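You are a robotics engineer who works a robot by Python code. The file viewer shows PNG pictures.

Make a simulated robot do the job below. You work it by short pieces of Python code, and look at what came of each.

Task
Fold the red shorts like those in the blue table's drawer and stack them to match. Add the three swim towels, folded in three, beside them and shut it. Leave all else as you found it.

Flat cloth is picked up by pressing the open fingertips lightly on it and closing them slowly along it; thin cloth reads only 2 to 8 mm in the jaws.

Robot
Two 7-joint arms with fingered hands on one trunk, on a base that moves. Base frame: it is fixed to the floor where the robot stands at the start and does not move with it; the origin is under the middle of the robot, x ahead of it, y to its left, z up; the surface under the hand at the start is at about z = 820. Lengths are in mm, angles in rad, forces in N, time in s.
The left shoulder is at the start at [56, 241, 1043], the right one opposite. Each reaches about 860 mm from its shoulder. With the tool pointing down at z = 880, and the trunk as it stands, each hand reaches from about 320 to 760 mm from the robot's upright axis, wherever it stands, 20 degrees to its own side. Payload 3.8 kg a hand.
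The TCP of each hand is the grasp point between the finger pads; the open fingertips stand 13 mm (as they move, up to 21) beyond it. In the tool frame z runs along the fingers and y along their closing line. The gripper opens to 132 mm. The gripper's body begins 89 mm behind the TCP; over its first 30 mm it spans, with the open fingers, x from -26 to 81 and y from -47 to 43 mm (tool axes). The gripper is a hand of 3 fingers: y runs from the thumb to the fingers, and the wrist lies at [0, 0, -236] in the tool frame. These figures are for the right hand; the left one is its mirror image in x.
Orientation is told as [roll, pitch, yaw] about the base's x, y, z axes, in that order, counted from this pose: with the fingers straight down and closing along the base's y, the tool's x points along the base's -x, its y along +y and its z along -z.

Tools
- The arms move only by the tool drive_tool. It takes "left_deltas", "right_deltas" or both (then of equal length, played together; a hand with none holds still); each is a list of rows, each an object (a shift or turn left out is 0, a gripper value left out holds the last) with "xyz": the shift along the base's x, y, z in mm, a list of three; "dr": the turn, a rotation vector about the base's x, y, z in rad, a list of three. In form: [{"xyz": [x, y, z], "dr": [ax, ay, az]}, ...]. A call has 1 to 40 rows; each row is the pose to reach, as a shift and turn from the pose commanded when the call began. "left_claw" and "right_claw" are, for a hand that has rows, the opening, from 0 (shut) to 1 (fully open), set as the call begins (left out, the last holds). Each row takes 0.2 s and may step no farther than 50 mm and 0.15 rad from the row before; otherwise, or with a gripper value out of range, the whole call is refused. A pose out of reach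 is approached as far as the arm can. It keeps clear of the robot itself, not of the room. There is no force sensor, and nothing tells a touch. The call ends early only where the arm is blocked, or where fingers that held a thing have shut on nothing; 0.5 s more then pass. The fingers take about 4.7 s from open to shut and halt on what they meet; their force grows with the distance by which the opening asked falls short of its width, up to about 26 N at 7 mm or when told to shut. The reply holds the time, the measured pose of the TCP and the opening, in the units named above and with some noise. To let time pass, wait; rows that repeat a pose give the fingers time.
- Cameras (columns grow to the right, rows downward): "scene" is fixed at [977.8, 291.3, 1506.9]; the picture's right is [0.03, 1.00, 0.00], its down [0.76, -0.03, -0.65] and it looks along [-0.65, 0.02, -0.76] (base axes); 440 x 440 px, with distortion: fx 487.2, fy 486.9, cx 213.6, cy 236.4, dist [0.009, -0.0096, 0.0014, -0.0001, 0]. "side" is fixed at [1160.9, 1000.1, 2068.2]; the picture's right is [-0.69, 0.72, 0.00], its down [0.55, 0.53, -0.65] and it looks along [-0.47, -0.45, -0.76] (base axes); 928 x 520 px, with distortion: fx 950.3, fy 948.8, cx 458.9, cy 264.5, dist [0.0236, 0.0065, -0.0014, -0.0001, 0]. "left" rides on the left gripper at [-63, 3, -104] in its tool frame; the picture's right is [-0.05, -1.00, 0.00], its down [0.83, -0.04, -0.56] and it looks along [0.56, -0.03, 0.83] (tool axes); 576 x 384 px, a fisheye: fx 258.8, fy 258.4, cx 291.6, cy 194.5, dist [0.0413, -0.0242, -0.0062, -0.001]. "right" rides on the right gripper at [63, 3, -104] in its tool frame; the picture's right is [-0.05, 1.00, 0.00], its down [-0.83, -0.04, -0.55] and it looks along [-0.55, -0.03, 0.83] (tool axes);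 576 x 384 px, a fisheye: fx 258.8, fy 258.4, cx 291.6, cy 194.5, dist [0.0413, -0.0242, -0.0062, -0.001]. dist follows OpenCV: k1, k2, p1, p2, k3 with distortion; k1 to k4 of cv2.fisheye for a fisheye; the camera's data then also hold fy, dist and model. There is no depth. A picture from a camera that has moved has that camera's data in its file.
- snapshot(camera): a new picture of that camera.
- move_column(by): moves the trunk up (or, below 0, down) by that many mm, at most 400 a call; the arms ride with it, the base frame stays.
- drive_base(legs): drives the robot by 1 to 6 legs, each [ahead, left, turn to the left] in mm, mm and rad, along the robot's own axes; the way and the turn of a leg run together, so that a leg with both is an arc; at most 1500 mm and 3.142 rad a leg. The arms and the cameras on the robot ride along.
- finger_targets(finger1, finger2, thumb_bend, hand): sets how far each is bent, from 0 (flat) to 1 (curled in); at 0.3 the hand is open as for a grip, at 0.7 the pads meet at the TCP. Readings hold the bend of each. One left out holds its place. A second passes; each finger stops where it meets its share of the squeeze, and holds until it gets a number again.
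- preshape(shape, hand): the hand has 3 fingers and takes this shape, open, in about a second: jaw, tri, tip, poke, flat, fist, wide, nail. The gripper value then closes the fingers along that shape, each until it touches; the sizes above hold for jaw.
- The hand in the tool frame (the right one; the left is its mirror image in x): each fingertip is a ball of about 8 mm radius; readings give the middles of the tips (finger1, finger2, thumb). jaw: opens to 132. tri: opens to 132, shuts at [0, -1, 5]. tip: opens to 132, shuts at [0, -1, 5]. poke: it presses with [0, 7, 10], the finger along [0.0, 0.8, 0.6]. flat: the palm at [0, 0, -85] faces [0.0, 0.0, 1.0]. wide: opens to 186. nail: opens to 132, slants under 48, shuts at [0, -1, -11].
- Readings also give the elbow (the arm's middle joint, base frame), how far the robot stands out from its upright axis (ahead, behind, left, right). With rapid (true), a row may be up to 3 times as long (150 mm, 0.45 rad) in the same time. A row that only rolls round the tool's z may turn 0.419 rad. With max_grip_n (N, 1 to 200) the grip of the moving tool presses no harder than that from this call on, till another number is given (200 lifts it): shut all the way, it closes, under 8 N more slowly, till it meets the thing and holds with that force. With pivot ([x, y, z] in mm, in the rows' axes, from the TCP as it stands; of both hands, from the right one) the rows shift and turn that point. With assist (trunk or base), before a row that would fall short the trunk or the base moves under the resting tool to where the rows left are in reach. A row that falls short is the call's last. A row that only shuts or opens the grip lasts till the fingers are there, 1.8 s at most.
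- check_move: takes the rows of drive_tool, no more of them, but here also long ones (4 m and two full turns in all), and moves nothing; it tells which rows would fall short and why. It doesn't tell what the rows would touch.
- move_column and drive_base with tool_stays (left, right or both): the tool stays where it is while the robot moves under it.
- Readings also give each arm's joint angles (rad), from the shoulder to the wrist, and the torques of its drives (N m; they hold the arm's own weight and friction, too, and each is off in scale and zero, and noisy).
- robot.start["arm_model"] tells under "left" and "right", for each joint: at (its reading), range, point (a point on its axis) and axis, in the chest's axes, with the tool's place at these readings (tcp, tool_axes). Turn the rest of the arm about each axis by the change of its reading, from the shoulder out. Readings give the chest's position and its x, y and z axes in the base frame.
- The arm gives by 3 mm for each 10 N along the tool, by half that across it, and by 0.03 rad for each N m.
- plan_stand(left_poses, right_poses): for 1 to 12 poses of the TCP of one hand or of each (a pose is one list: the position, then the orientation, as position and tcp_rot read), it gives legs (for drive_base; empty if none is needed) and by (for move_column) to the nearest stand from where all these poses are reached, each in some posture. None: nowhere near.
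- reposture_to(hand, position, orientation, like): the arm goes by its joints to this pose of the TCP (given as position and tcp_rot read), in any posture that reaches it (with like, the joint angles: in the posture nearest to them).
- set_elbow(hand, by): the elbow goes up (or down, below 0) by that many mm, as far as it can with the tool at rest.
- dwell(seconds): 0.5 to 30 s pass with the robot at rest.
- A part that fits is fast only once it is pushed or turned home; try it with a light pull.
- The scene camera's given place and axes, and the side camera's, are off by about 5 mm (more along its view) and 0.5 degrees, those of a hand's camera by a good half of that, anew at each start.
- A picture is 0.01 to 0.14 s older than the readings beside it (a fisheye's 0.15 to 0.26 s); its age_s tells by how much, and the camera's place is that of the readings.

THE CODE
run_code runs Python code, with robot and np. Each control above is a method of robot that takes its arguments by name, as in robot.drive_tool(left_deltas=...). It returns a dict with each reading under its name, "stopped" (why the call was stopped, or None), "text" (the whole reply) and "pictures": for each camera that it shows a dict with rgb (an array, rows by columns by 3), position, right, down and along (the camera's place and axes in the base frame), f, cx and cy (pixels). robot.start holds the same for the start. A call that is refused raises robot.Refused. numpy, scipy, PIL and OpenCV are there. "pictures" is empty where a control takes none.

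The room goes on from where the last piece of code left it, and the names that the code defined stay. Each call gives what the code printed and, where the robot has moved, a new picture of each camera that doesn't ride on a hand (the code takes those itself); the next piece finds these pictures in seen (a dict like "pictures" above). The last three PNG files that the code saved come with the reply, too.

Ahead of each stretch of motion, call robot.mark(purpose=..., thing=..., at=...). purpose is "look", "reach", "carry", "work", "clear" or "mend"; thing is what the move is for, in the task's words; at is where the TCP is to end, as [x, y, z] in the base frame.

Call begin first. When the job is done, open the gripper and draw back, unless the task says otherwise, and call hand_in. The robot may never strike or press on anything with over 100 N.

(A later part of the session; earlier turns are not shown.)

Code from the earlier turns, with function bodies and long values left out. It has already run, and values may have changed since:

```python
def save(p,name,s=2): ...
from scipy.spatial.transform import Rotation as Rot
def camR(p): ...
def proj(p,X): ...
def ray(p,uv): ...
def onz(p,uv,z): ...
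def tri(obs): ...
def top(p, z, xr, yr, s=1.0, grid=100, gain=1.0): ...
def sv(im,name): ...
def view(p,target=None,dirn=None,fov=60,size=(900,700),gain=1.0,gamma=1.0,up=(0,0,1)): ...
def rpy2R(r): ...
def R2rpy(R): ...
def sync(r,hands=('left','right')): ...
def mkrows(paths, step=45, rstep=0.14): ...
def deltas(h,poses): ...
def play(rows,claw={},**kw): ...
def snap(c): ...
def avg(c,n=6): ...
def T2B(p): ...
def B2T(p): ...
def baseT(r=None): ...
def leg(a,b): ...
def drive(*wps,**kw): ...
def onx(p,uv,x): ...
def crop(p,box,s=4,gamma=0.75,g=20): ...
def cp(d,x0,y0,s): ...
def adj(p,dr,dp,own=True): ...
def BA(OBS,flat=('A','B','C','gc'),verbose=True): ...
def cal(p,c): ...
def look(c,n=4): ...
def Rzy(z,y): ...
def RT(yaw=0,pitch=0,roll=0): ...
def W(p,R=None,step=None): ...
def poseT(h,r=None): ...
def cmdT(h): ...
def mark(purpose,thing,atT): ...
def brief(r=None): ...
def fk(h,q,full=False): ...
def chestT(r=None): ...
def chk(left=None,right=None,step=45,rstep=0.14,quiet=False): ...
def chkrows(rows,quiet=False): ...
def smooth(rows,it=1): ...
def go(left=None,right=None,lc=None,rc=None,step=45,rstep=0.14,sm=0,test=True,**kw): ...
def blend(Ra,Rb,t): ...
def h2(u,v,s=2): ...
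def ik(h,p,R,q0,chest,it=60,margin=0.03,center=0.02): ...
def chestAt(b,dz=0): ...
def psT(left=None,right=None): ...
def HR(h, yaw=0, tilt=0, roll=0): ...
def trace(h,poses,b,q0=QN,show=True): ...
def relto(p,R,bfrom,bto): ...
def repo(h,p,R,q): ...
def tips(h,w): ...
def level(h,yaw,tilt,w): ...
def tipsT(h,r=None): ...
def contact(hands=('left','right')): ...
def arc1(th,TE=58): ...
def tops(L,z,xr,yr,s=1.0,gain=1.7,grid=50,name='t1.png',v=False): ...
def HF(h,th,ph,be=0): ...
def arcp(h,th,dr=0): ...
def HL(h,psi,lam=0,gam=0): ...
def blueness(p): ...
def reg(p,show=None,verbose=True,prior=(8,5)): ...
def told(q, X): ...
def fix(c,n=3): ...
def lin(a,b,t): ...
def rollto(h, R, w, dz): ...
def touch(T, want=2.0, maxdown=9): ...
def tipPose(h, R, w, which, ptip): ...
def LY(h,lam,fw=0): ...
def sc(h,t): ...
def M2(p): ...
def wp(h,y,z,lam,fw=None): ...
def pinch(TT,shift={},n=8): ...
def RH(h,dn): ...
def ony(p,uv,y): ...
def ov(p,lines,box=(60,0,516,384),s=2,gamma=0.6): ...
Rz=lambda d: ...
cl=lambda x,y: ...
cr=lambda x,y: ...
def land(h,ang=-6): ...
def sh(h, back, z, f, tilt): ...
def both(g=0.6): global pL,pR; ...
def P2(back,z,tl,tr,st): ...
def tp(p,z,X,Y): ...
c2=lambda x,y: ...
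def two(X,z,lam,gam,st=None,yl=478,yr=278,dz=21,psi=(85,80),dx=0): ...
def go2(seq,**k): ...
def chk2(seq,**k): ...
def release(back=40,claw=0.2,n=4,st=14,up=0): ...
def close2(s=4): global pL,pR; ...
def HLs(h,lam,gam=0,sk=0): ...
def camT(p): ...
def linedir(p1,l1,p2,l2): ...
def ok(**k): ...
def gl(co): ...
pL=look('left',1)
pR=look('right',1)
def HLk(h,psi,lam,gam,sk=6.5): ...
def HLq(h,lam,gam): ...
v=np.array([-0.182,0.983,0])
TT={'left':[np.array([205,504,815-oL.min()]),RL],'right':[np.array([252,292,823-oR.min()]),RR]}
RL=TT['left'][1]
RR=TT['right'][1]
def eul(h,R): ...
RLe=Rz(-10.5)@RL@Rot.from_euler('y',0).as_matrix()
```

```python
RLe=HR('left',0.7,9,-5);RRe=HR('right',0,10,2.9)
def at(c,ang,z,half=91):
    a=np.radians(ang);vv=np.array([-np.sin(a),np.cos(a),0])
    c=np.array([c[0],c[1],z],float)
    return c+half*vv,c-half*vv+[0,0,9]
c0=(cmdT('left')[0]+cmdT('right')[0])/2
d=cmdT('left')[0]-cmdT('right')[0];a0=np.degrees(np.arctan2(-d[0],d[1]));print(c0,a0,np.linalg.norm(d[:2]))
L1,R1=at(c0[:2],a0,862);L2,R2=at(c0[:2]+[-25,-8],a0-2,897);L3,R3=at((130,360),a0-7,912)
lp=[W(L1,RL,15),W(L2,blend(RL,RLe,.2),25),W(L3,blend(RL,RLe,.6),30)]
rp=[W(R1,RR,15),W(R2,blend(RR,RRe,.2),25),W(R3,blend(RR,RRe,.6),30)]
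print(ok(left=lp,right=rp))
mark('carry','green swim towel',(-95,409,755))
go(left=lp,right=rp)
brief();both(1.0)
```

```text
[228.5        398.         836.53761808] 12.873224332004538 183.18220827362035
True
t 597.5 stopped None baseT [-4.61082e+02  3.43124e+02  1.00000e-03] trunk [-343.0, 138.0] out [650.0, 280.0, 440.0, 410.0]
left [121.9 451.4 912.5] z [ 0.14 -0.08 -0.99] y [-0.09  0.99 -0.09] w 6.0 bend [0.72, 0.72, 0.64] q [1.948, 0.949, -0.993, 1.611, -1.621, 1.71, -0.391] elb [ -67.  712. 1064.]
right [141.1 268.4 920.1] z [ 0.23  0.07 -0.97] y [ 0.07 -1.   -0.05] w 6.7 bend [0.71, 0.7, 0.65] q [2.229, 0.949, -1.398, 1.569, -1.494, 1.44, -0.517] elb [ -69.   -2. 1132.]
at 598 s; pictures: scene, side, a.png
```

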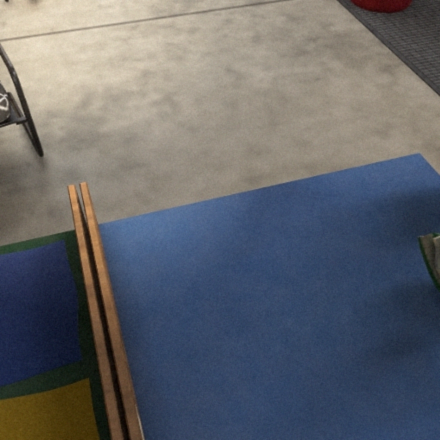

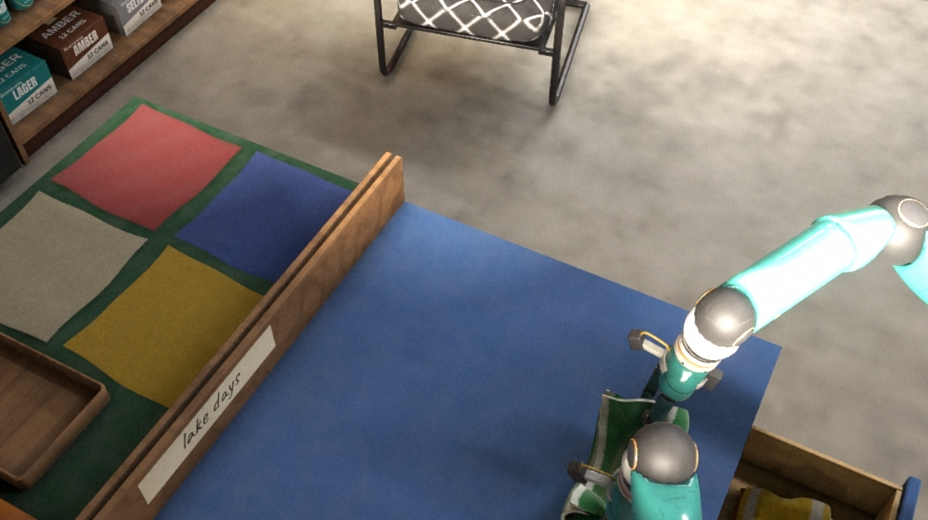

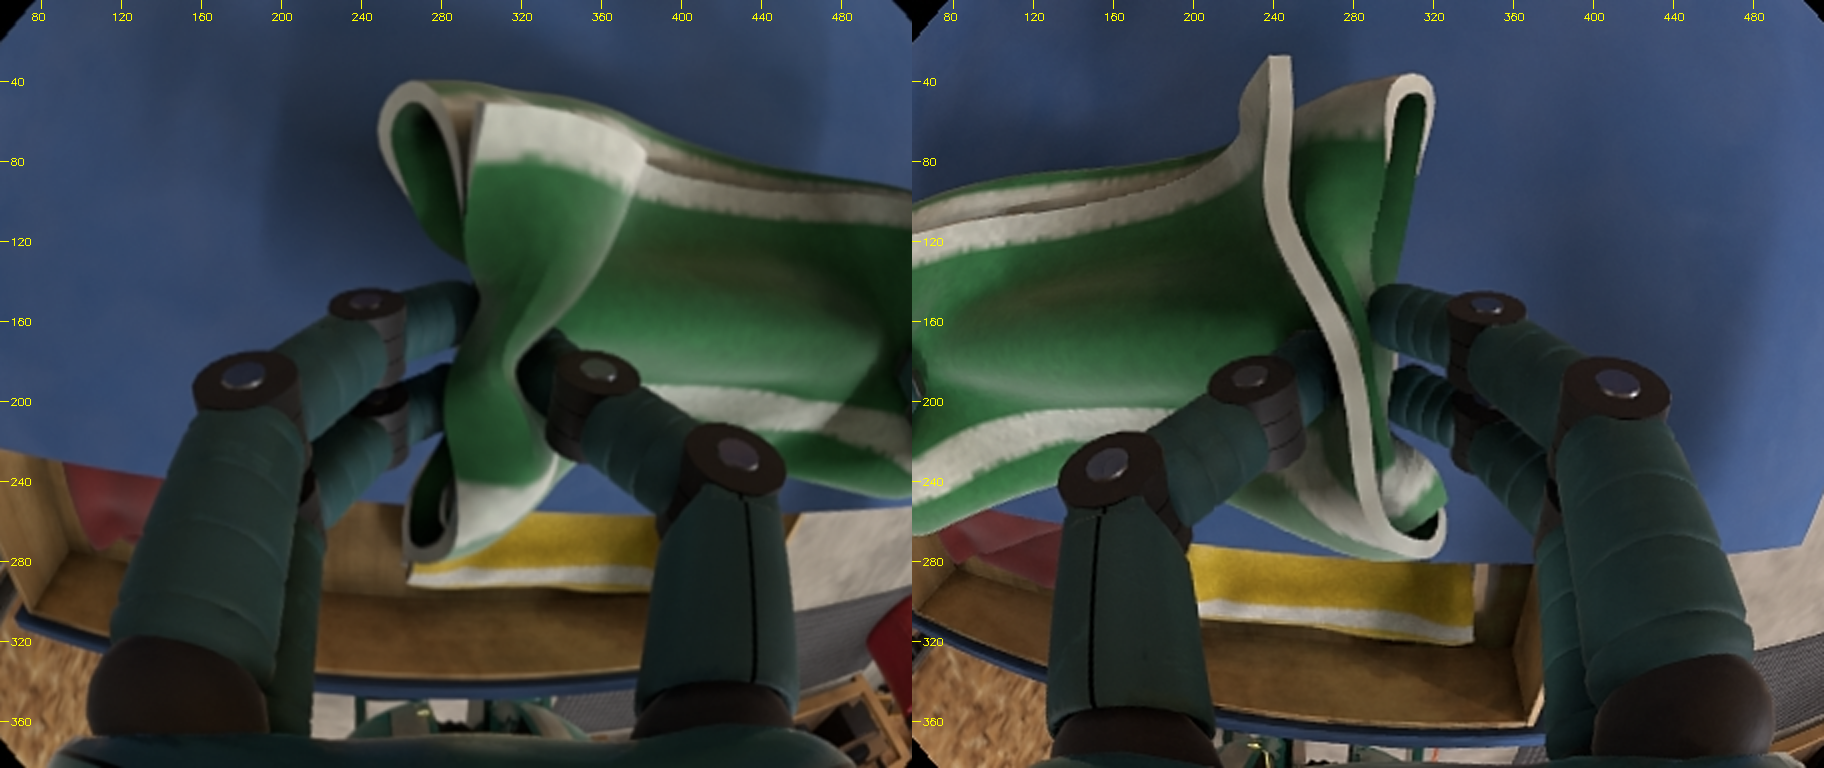

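```python
lp=[W((28,425,915),blend(RL,RLe,.9),35),W((-88,409,897),RLe,35),W((-101,409,840),RLe,25),W((-100,409,805),RLe,15)]
rp=[W((37,242,924),blend(RR,RRe,.9),35),W((-83,227,906),RRe,35),W((-96,227,849),RRe,25),W((-95,227,814),RRe,15)]
print(ok(left=lp,right=rp))
go(left=lp,right=rp,sm=1)
brief();both(0.7)
```

```text
True
t 601.3 stopped None baseT [-4.61082e+02  3.43124e+02  1.00000e-03] trunk [-343.0, 138.0] out [440.0, 280.0, 440.0, 490.0]
left [-100.   409.4  805. ] z [ 0.15 -0.09 -0.98] y [-0.01  1.   -0.09] w 5.9 bend [0.72, 0.72, 0.64] q [1.745, 0.923, -1.114, 2.436, -1.803, 1.651, 0.316] elb [ -73.  721. 1004.]
right [-93.5 226.3 812.7] z [ 0.17  0.05 -0.98] y [ 0.   -1.   -0.05] w 6.7 bend [0.71, 0.7, 0.65] q [2.026, 1.176, -1.426, 2.51, -1.733, 1.391, 0.246] elb [-102.  -79. 1095.]
at 602 s; pictures: scene, side, a.png
```

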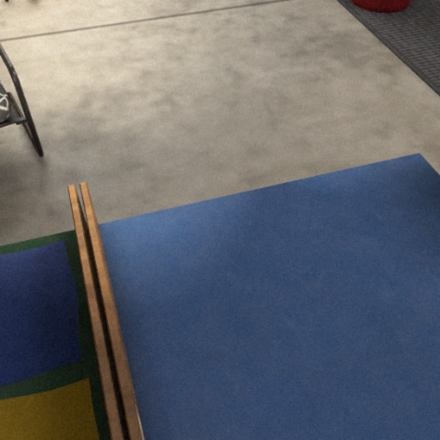

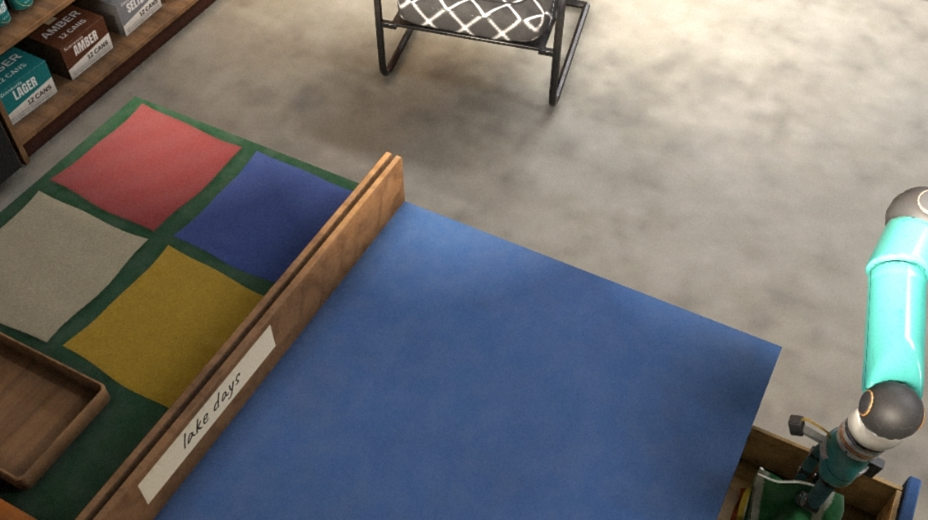

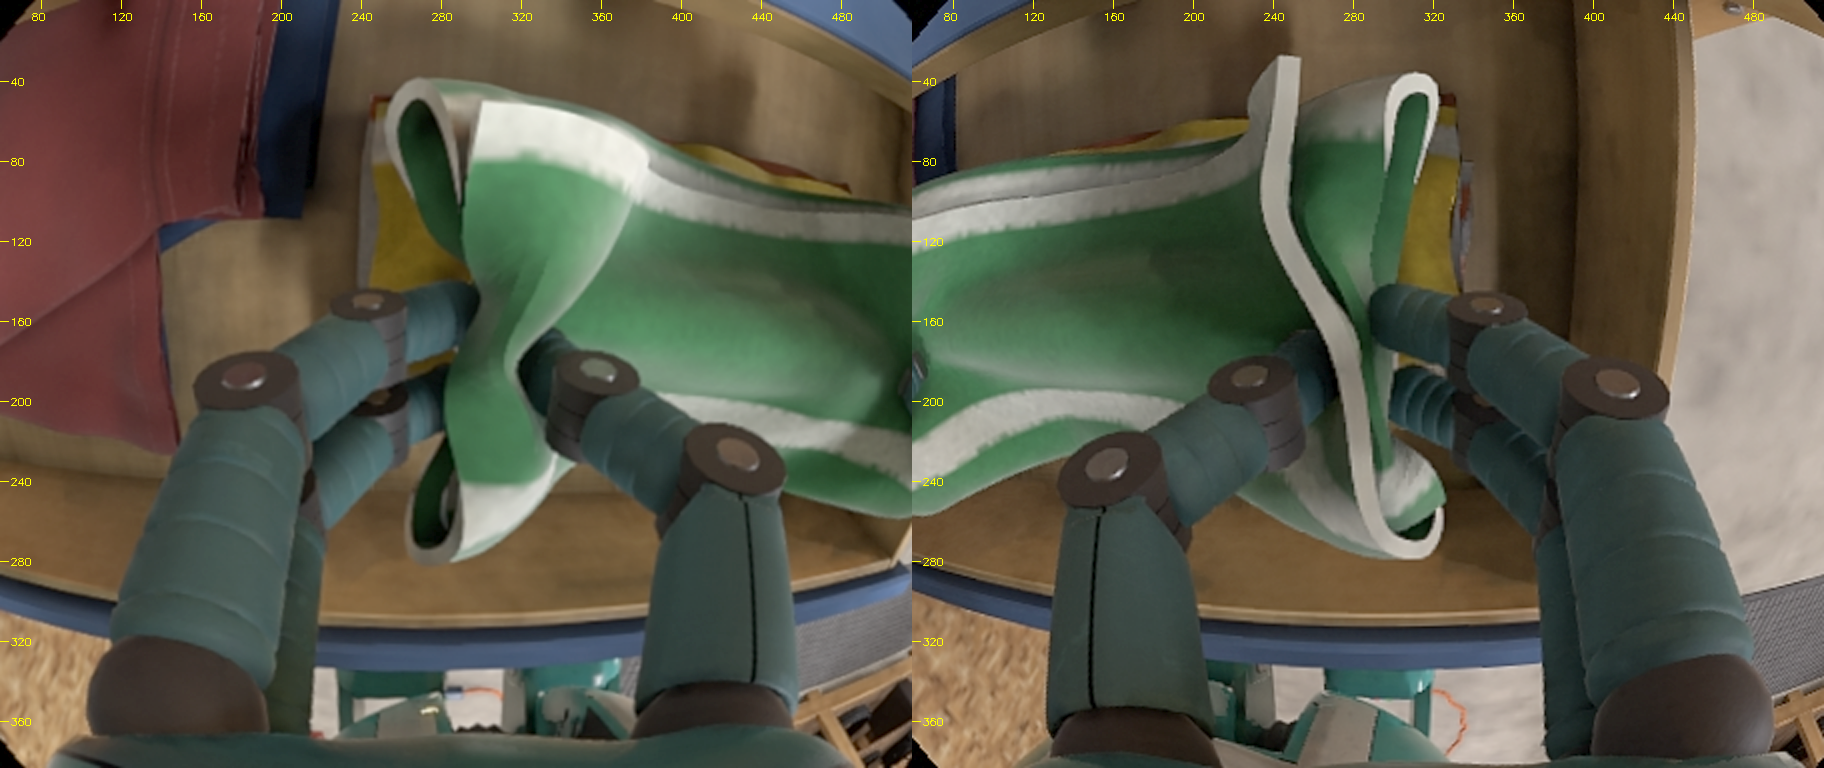

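```python
for z in (705,715,725): print('L far-left',z,onz(pL,cl(372,97),z).round(0),onz(pL,cl(362,280),z).round(0),onz(pL,cl(690,145),z).round(0))
for z in (713,723,733): print('R far-right',z,onz(pR,cr(1455,95),z).round(0),onz(pR,cr(1462,250),z).round(0),onz(pR,cr(1200,120),z).round(0))
ps=fix('side',3);sv(crop(ps,(700,400,928,520),6,0.7,20),'b.png')
```

```text
L far-left 705 [[-29. 437. 705.]] [[-105.  439.  705.]] [[-33. 299. 705.]]
L far-left 715 [[-30. 436. 715.]] [[-102.  438.  715.]] [[-34. 305. 715.]]
L far-left 725 [[-31. 435. 725.]] [[-100.  437.  725.]] [[-35. 310. 725.]]
R far-right 713 [[-19. 198. 713.]] [[-81. 196. 713.]] [[-20. 300. 713.]]
R far-right 723 [[-20. 198. 723.]] [[-80. 197. 723.]] [[-22. 296. 723.]]
R far-right 733 [[-22. 199. 733.]] [[-78. 198. 733.]] [[-23. 292. 733.]]
at 602 s; pictures: b.png
```

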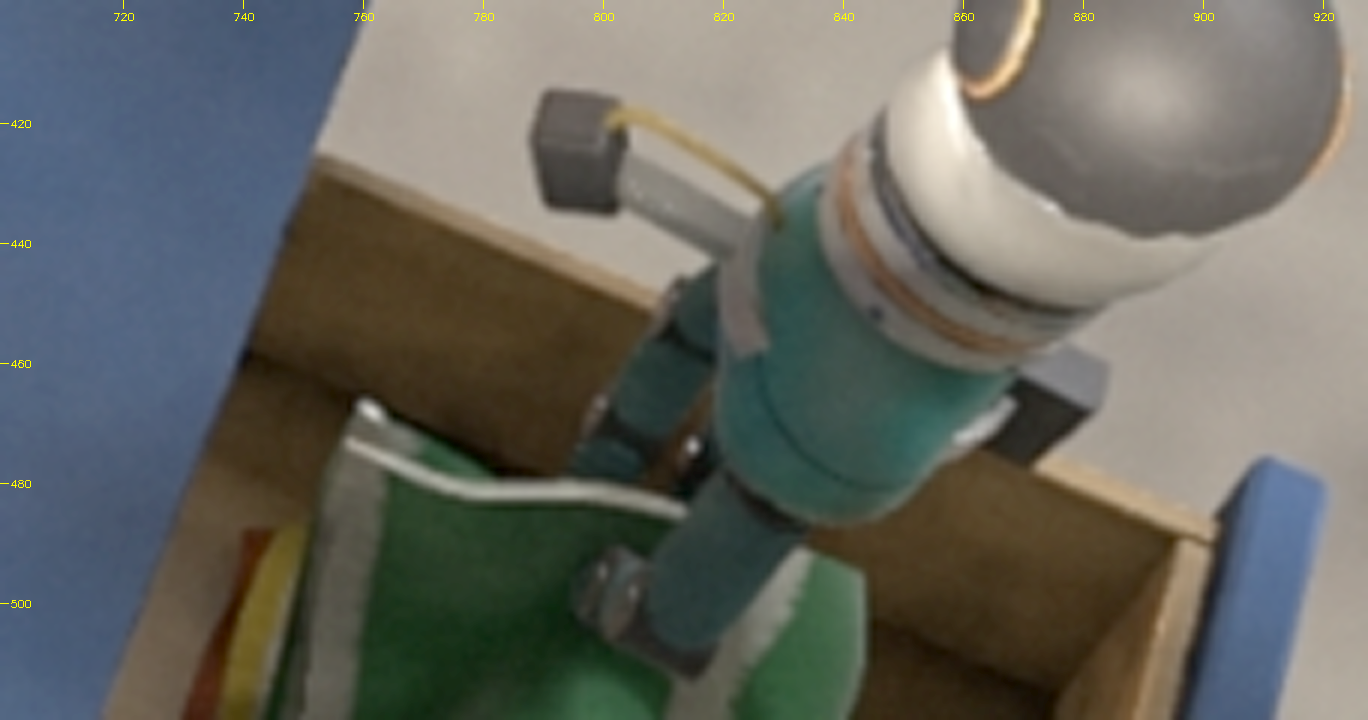

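```python
go(left=[W((-100,409,775),RLe,15),W((-99,409,754),RLe,8)],right=[W((-93,227,784),RRe,15),W((-92,227,762),RRe,8)])
brief();contact(['left','right']);both(0.7)
```

```text
t 603.3 stopped None baseT [-4.61082e+02  3.43124e+02  1.00000e-03] trunk [-343.0, 138.0] out [440.0, 280.0, 440.0, 490.0]
left [-98.  408.9 754.6] z [ 0.16 -0.09 -0.98] y [-0.01  1.   -0.09] w 5.9 bend [0.72, 0.72, 0.64] q [1.663, 0.908, -1.222, 2.41, -1.969, 1.592, 0.295] elb [-80. 724. 975.]
right [-90.3 225.9 761.1] z [ 0.17  0.05 -0.98] y [ 0.   -1.   -0.05] w 6.7 bend [0.71, 0.7, 0.65] q [1.904, 1.129, -1.497, 2.48, -1.92, 1.367, 0.264] elb [ -96.  -76. 1057.]
left err [ 1.  -0.1  0.6] rot [-0.004  0.001  0.001] tipz [743.1 741.2 744.5] tips [[-11.8, 3.1, 5.1], [11.8, 3.3, 3.3], [0.2, -17.8, 3.7]] w 5.9 tau [11.01, 3.32, 5.24, 1.69, -0.27, 0.03, 0.03]
right err [ 1.7 -1.1 -0.9] rot [-0.  0.  0.] tipz [751.4 746.1 751. ] tips [[11.7, 5.3, 3.5], [-11.8, 7.1, 4.7], [0.6, -15.4, 3.0]] w 6.7 tau [8.67, 3.17, 6.18, 1.13, -0.22, 0.05, 0.11]
at 603 s; pictures: scene, side, a.png
```

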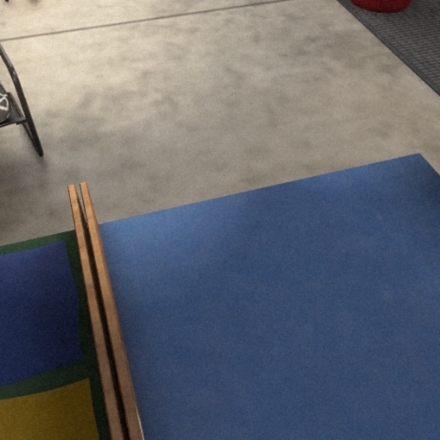

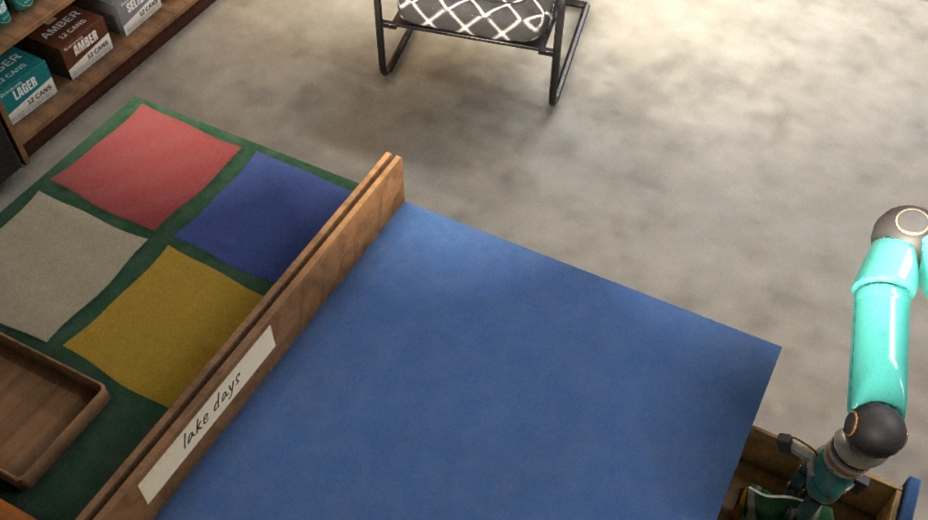

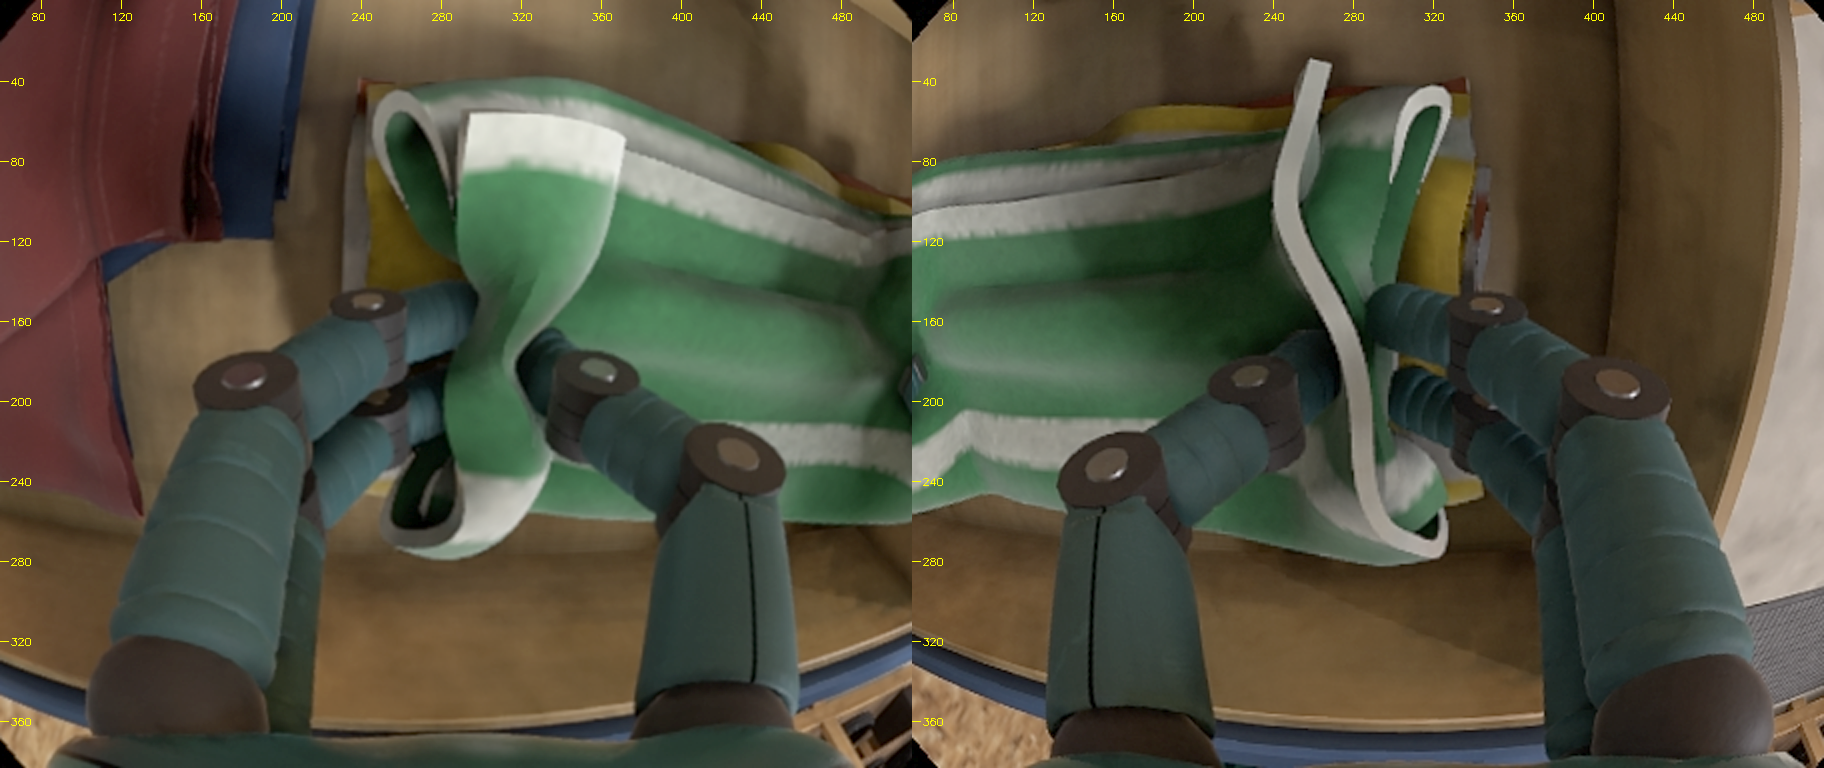

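```python
mark('clear','green swim towel',(-97,447,872))
pl=np.array([-98,409,750.]);pr=np.array([-90,227,757.])
go(left=[W(pl,RLe,8)],right=[W(pr,RRe,8)])
rows={'left':[W(pl+[0,17*min(1,(i+1)/6),0],RLe) for i in range(7)],'right':[W(pr+[0,-17*min(1,(i+1)/6),0],RRe) for i in range(7)]}
play(rows,{'left':0.31,'right':0.33})
brief();both(0.7)
```

```text
t 605.6 stopped None baseT [-4.61082e+02  3.43124e+02  1.00000e-03] trunk [-343.0, 138.0] out [430.0, 280.0, 460.0, 510.0]
left [-96.9 426.3 750.7] z [ 0.16 -0.09 -0.98] y [-0.01  1.   -0.09] w 41.1 bend [0.58, 0.58, 0.57] q [1.634, 0.972, -1.216, 2.435, -1.981, 1.566, 0.258] elb [-91. 743. 977.]
right [-88.2 208.7 755.6] z [ 0.17  0.05 -0.98] y [-0.   -1.   -0.05] w 44.1 bend [0.56, 0.57, 0.57] q [1.874, 1.192, -1.506, 2.492, -1.943, 1.342, 0.22] elb [-109.  -93. 1057.]
at 607 s; pictures: scene, side, a.png
```

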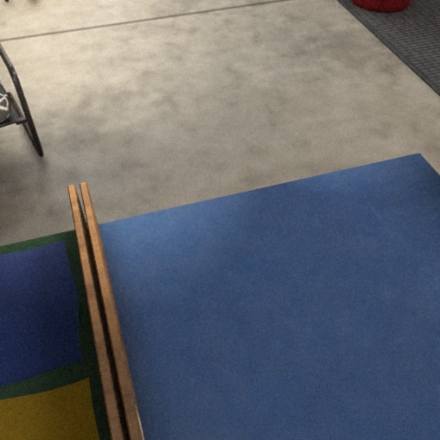

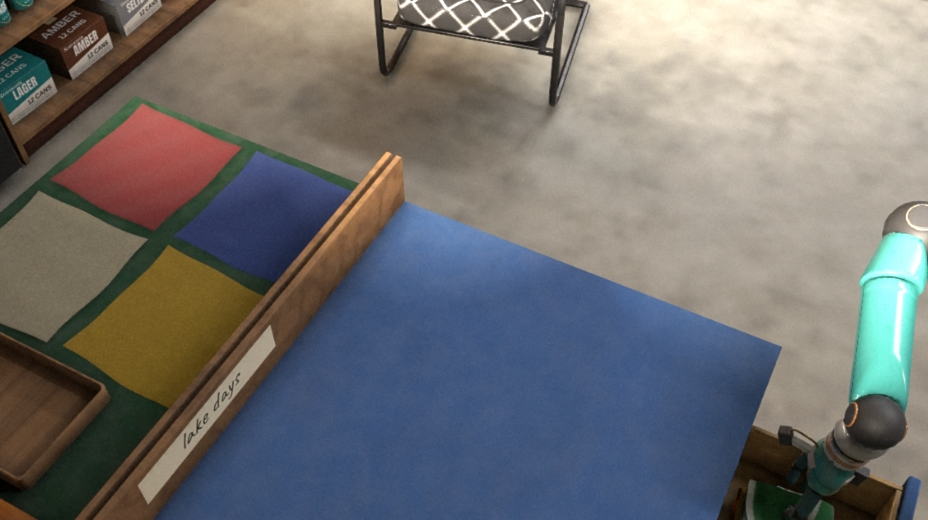

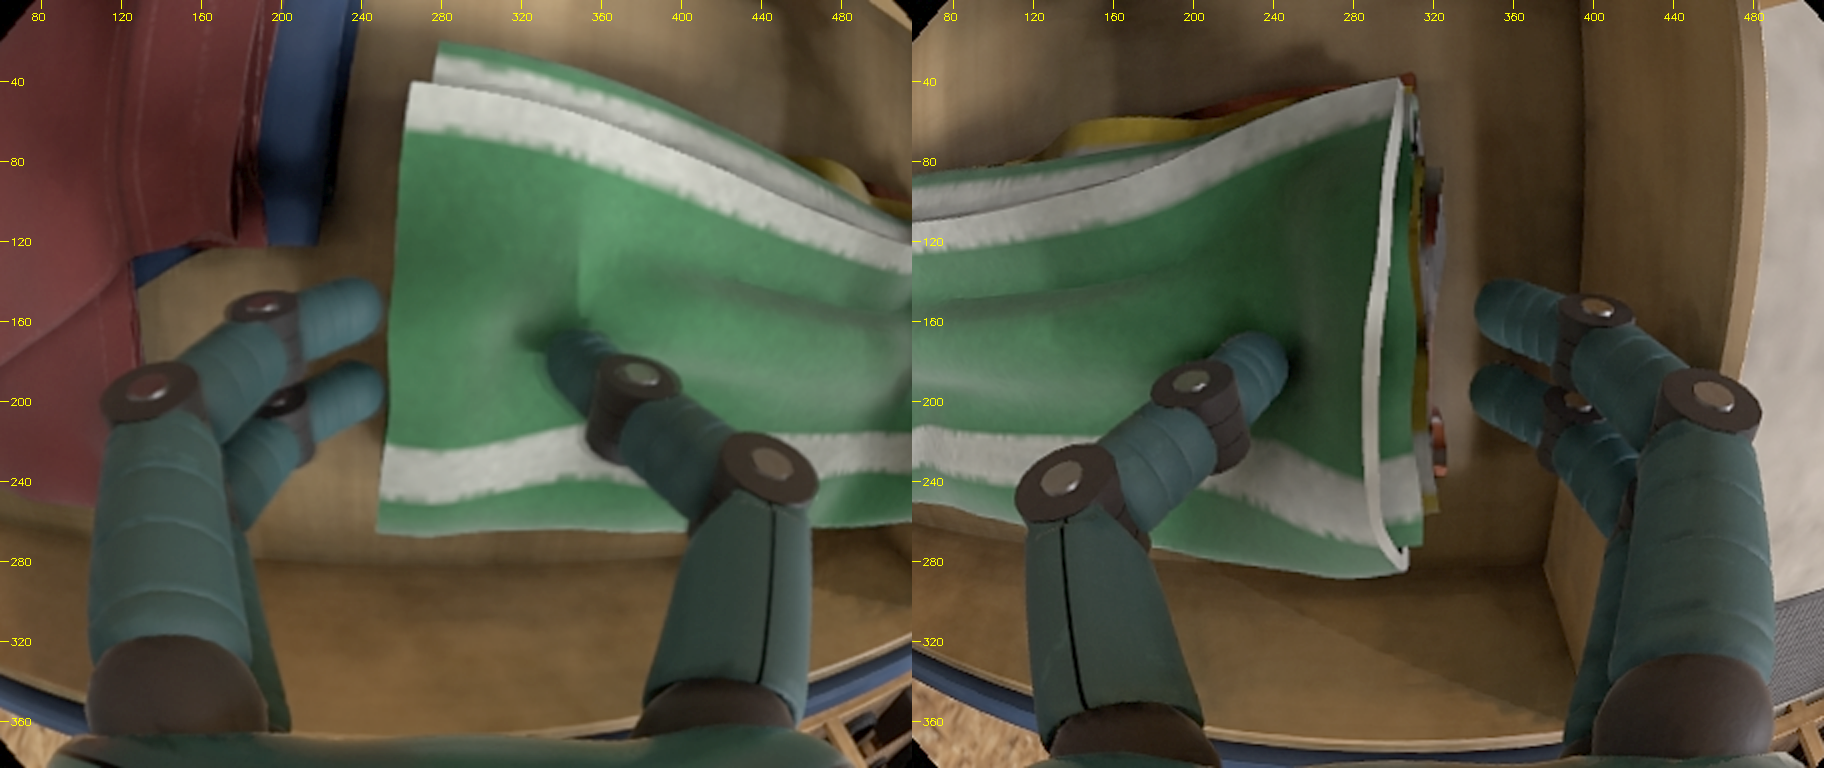

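```python
go(left=[W(pl+[0,21,25],RLe,15),W(pl+[0,21,120],RLe,35)],right=[W(pr+[0,-21,25],RRe,15),W(pr+[0,-21,120],RRe,35)])
brief();both(0.7)
ps=fix('side',3);sv(crop(ps,(700,400,928,520),6,0.7,20),'b.png')
```

```text
t 609.4 stopped None baseT [-4.61082e+02  3.43124e+02  1.00000e-03] trunk [-343.0, 138.0] out [440.0, 280.0, 470.0, 510.0]
left [-97.  430.8 870.6] z [ 0.16 -0.09 -0.98] y [-0.01  1.   -0.09] w 41.5 bend [0.58, 0.58, 0.57] q [1.871, 1.038, -0.983, 2.449, -1.557, 1.676, 0.274] elb [ -82.  742. 1054.]
right [-89.1 204.8 876. ] z [ 0.17  0.05 -0.98] y [-0.   -1.   -0.05] w 43.8 bend [0.57, 0.57, 0.57] q [1.719, 1.159, -0.801, 2.485, -1.532, 1.768, 0.133] elb [-111.  -97. 1037.]
at 609 s; pictures: scene, side, a.png, b.png
```

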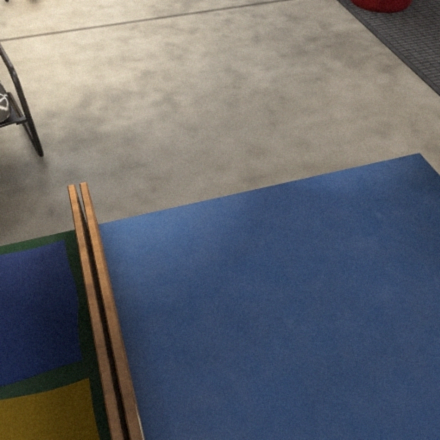

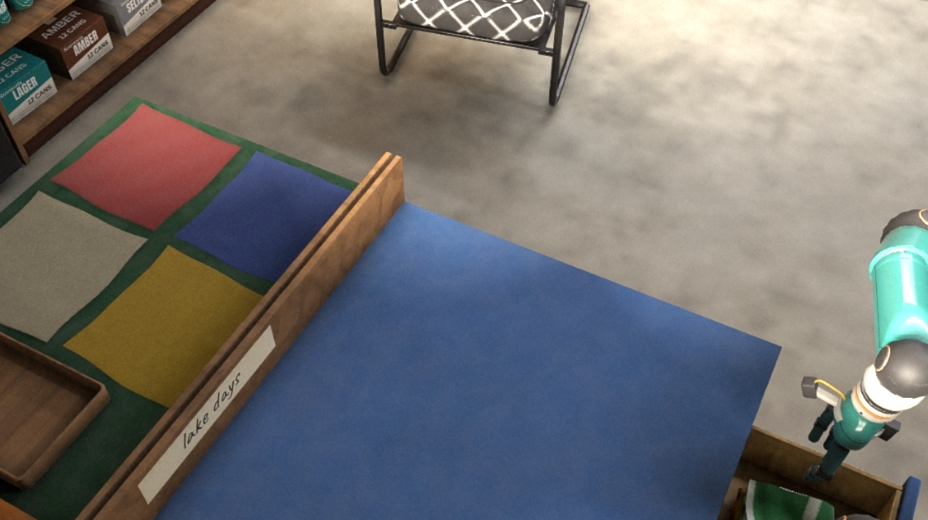

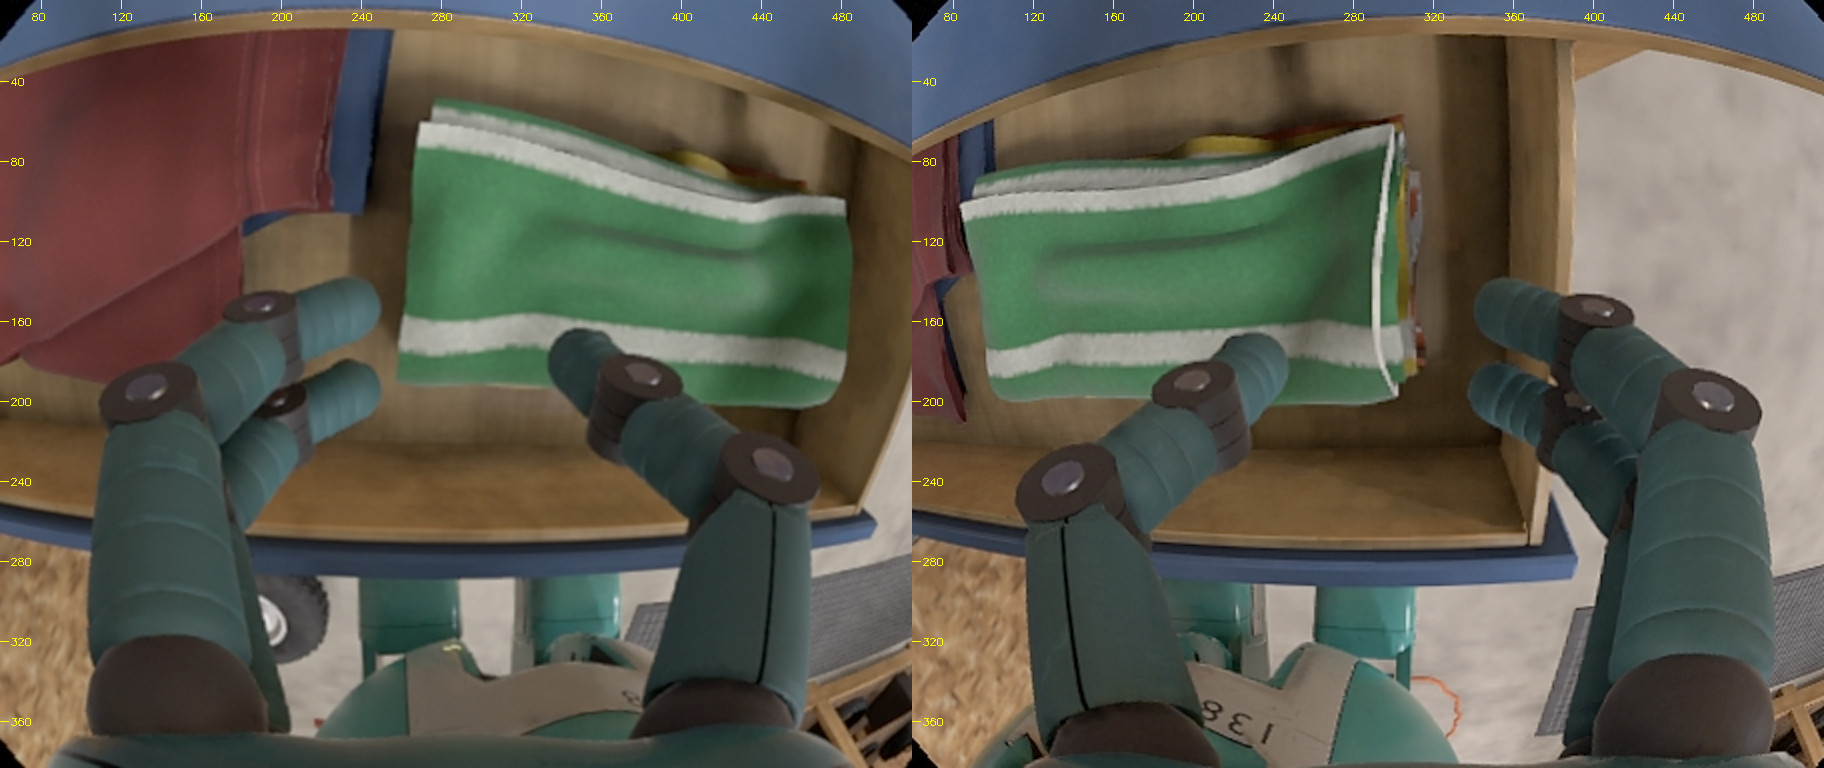

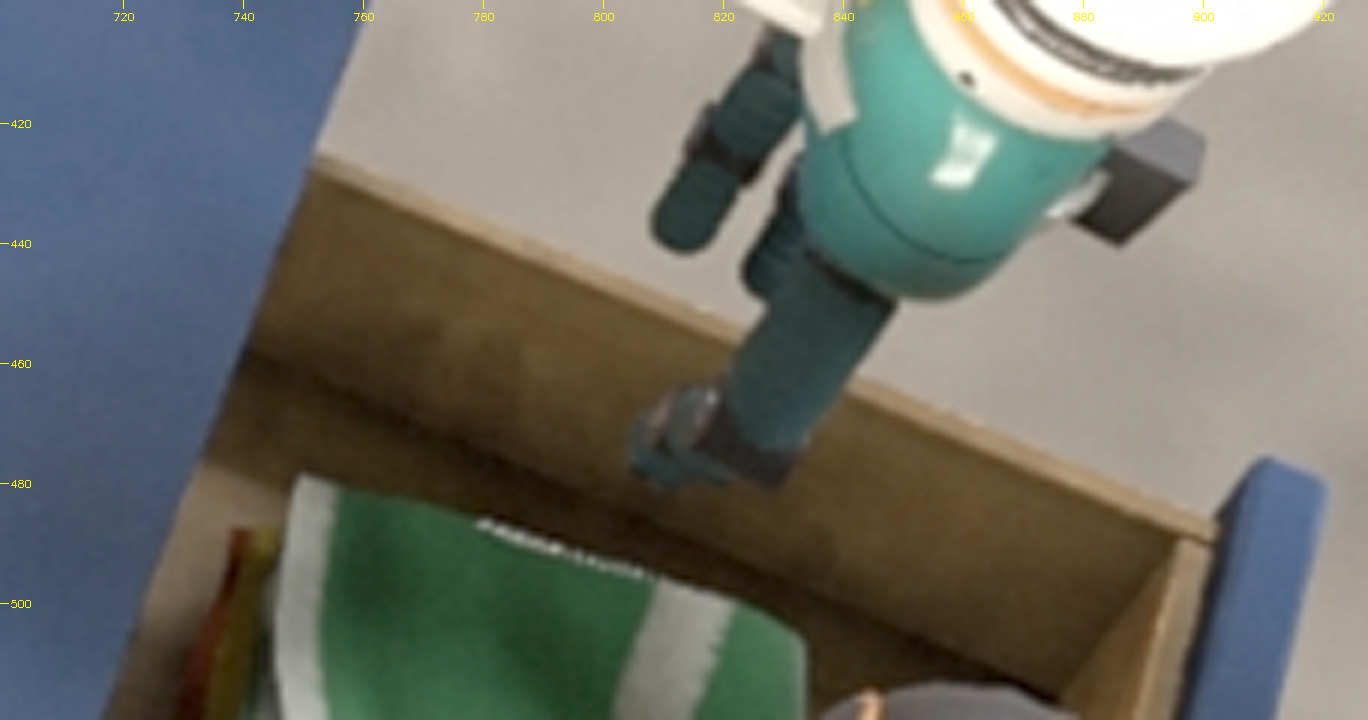

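```python
print('far right corner',tri([(pL,cl(845,200)),(pR,cr(1390,126))]))
print('far right stripe inner',tri([(pL,cl(846,215)),(pR,cr(1385,150))]))
print('near stripe far',tri([(pL,cl(847,353)),(pR,cr(1372,323))]))
print('near stripe near',tri([(pL,cl(845,378)),(pR,cr(1377,360))]))
print('far left corner',tri([(pL,cl(420,122)),(pR,cr(961,203))]))
print('far left fold',tri([(pL,cl(435,100)),(pR,cr(978,177))]))
print('near left stripe',tri([(pL,cl(402,316)),(pR,cr(986,352))]))
print('side far right', tri([(ps,(749.5,478.5)),(pR,cr(1392,126))]), tri([(ps,(808.5,496)),(pR,cr(1374,323))]))
sv(np.hstack([crop(pL,(380,70,520,230),6,0.7,20),crop(pR,(220,50,360,210),6,0.7,20)]),'c.png')
```

```text
far right corner (array([-30.33817576, 202.16225417, 756.70635634]), [5.186946631181064, 5.186946631181049])
far right stripe inner (array([-39.8739254 , 204.54524705, 761.49451199]), [4.177849193142819, 4.177849193142825])
near stripe far (array([-109.41489044,  211.82465465,  791.35978376]), [6.329053280278664, 6.329053280278662])
near stripe near (array([-123.4452468 ,  210.40694162,  794.03211832]), [5.707665181686757, 5.707665181686722])
far left corner (array([-29.93042465, 438.42313773, 761.76257438]), [4.4964934281394005, 4.496493428139406])
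far left fold (array([-18.0334792 , 432.28767006, 750.43645785]), [5.282047255114759, 5.282047255114748])
near left stripe (array([-116.50829582,  442.57467834,  763.39713219]), [2.5268635020795633, 2.5268635020795425])
side far right (array([-25.51053124, 201.99430787, 741.7322421 ]), [1.7374854332556469, 1.7374854332556473]) (array([-108.61660146,  211.58279914,  776.57341034]), [1.4194804917743065, 1.419480491774354])
at 609 s; pictures: c.png
```

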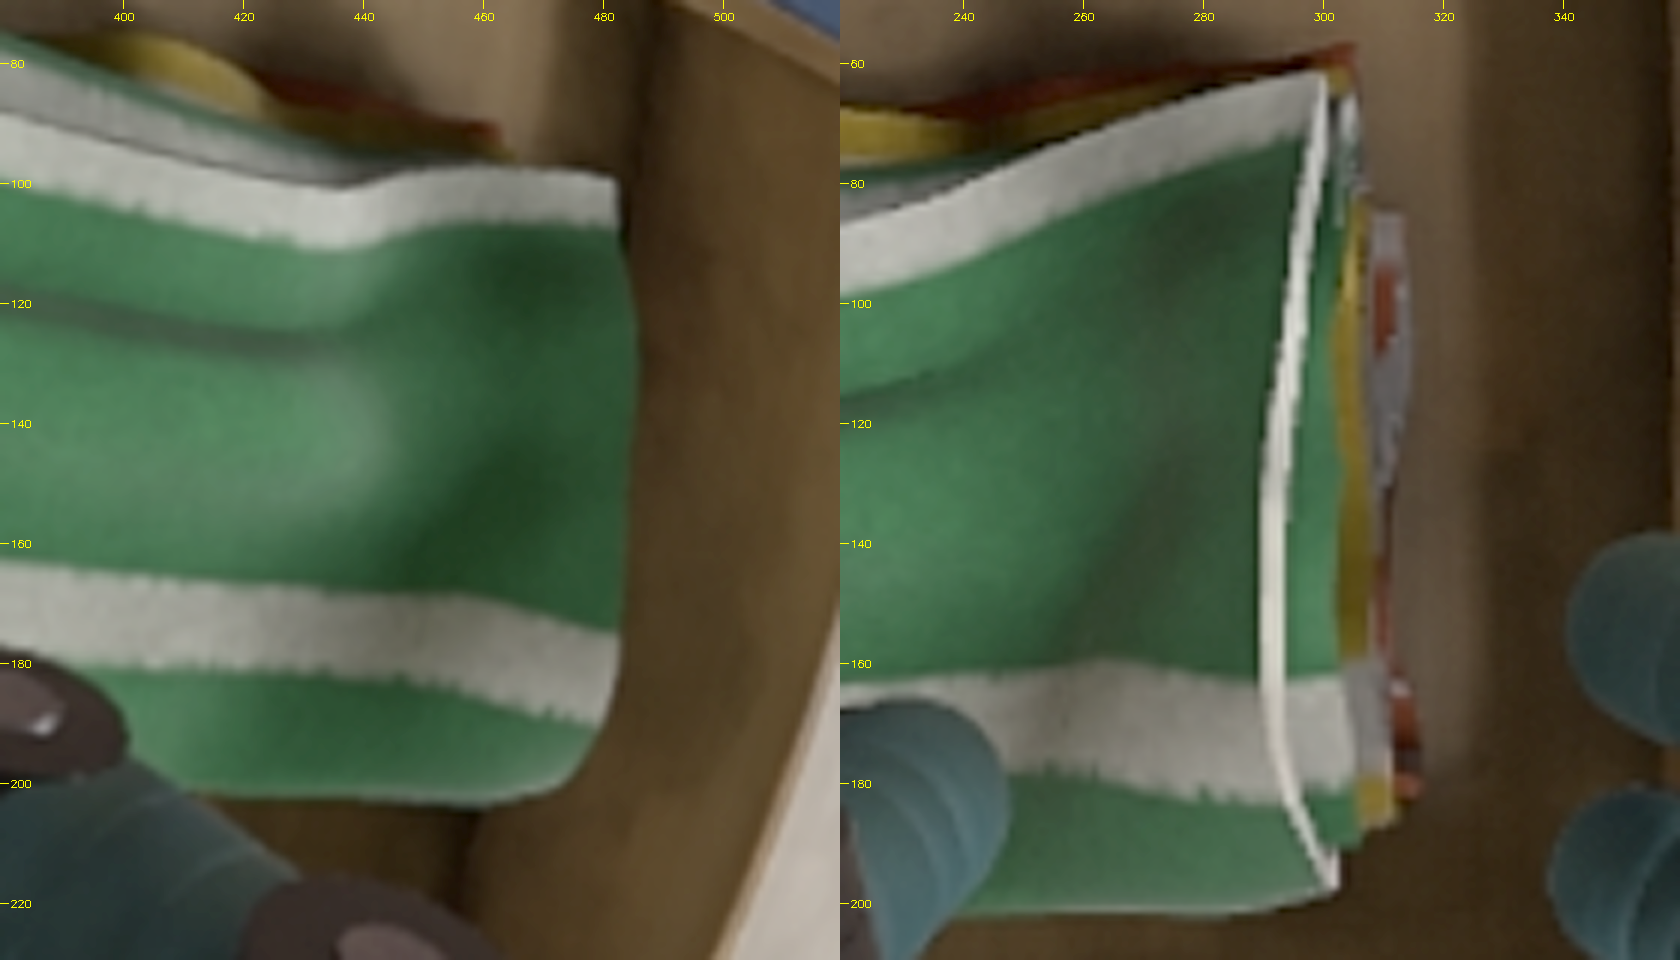

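```python
Rp=HR('right',0,8,12)
tp=tips('right',44)@Rp.T;print(tp.round(1))
fy=tp[:2,1].mean();fz=tp[:2,2].min()-8
p1=np.array([-96,226-fy,790-fz]);p2=np.array([-99,214-fy,757-fz]);p3=np.array([-99,208-fy,747-fz])
print(p1,p2,p3)
rp=[W(p1,Rp,35),W(p2,Rp,12),W(p3,Rp,6)]
print(ok(right=rp))
mark('work','green swim towel',p3)
go(right=rp)
brief();contact(['right']);both(0.7)
```

```text
[[ 12.6 -27.7  -9.2]
 [-11.2 -27.  -12.5]
 [  0.6  31.1   2.6]]
[-96.         253.33683888 810.50616273] [-99.         241.33683888 777.50616273] [-99.         235.33683888 767.50616273]
True
t 611.5 stopped None baseT [-4.61082e+02  3.43124e+02  1.00000e-03] trunk [-343.0, 138.0] out [440.0, 280.0, 470.0, 520.0]
left [-97.2 430.7 870.5] z [ 0.16 -0.09 -0.98] y [-0.01  1.   -0.09] w 41.5 bend [0.58, 0.58, 0.57] q [1.873, 1.037, -0.983, 2.45, -1.557, 1.676, 0.276] elb [ -81.  742. 1054.]
right [-97.1 234.2 766.1] z [ 0.14  0.21 -0.97] y [-0.   -0.98 -0.21] w 43.7 bend [0.57, 0.57, 0.57] q [1.398, 1.119, -0.932, 2.501, -1.932, 1.522, 0.075] elb [-139. -111.  956.]
right err [ 1.9 -1.2 -1.4] rot [-0.     0.001 -0.001] tipz [748.8 745.2 760.1] tips [[12.0, 29.8, 4.9], [-12.2, 29.0, 5.4], [0.0, -30.6, 4.5]] w 43.7 tau [7.57, 5.02, 6.29, 1.49, -0.07, -0.3, -0.08]
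at 611 s; pictures: scene, side, a.png
```

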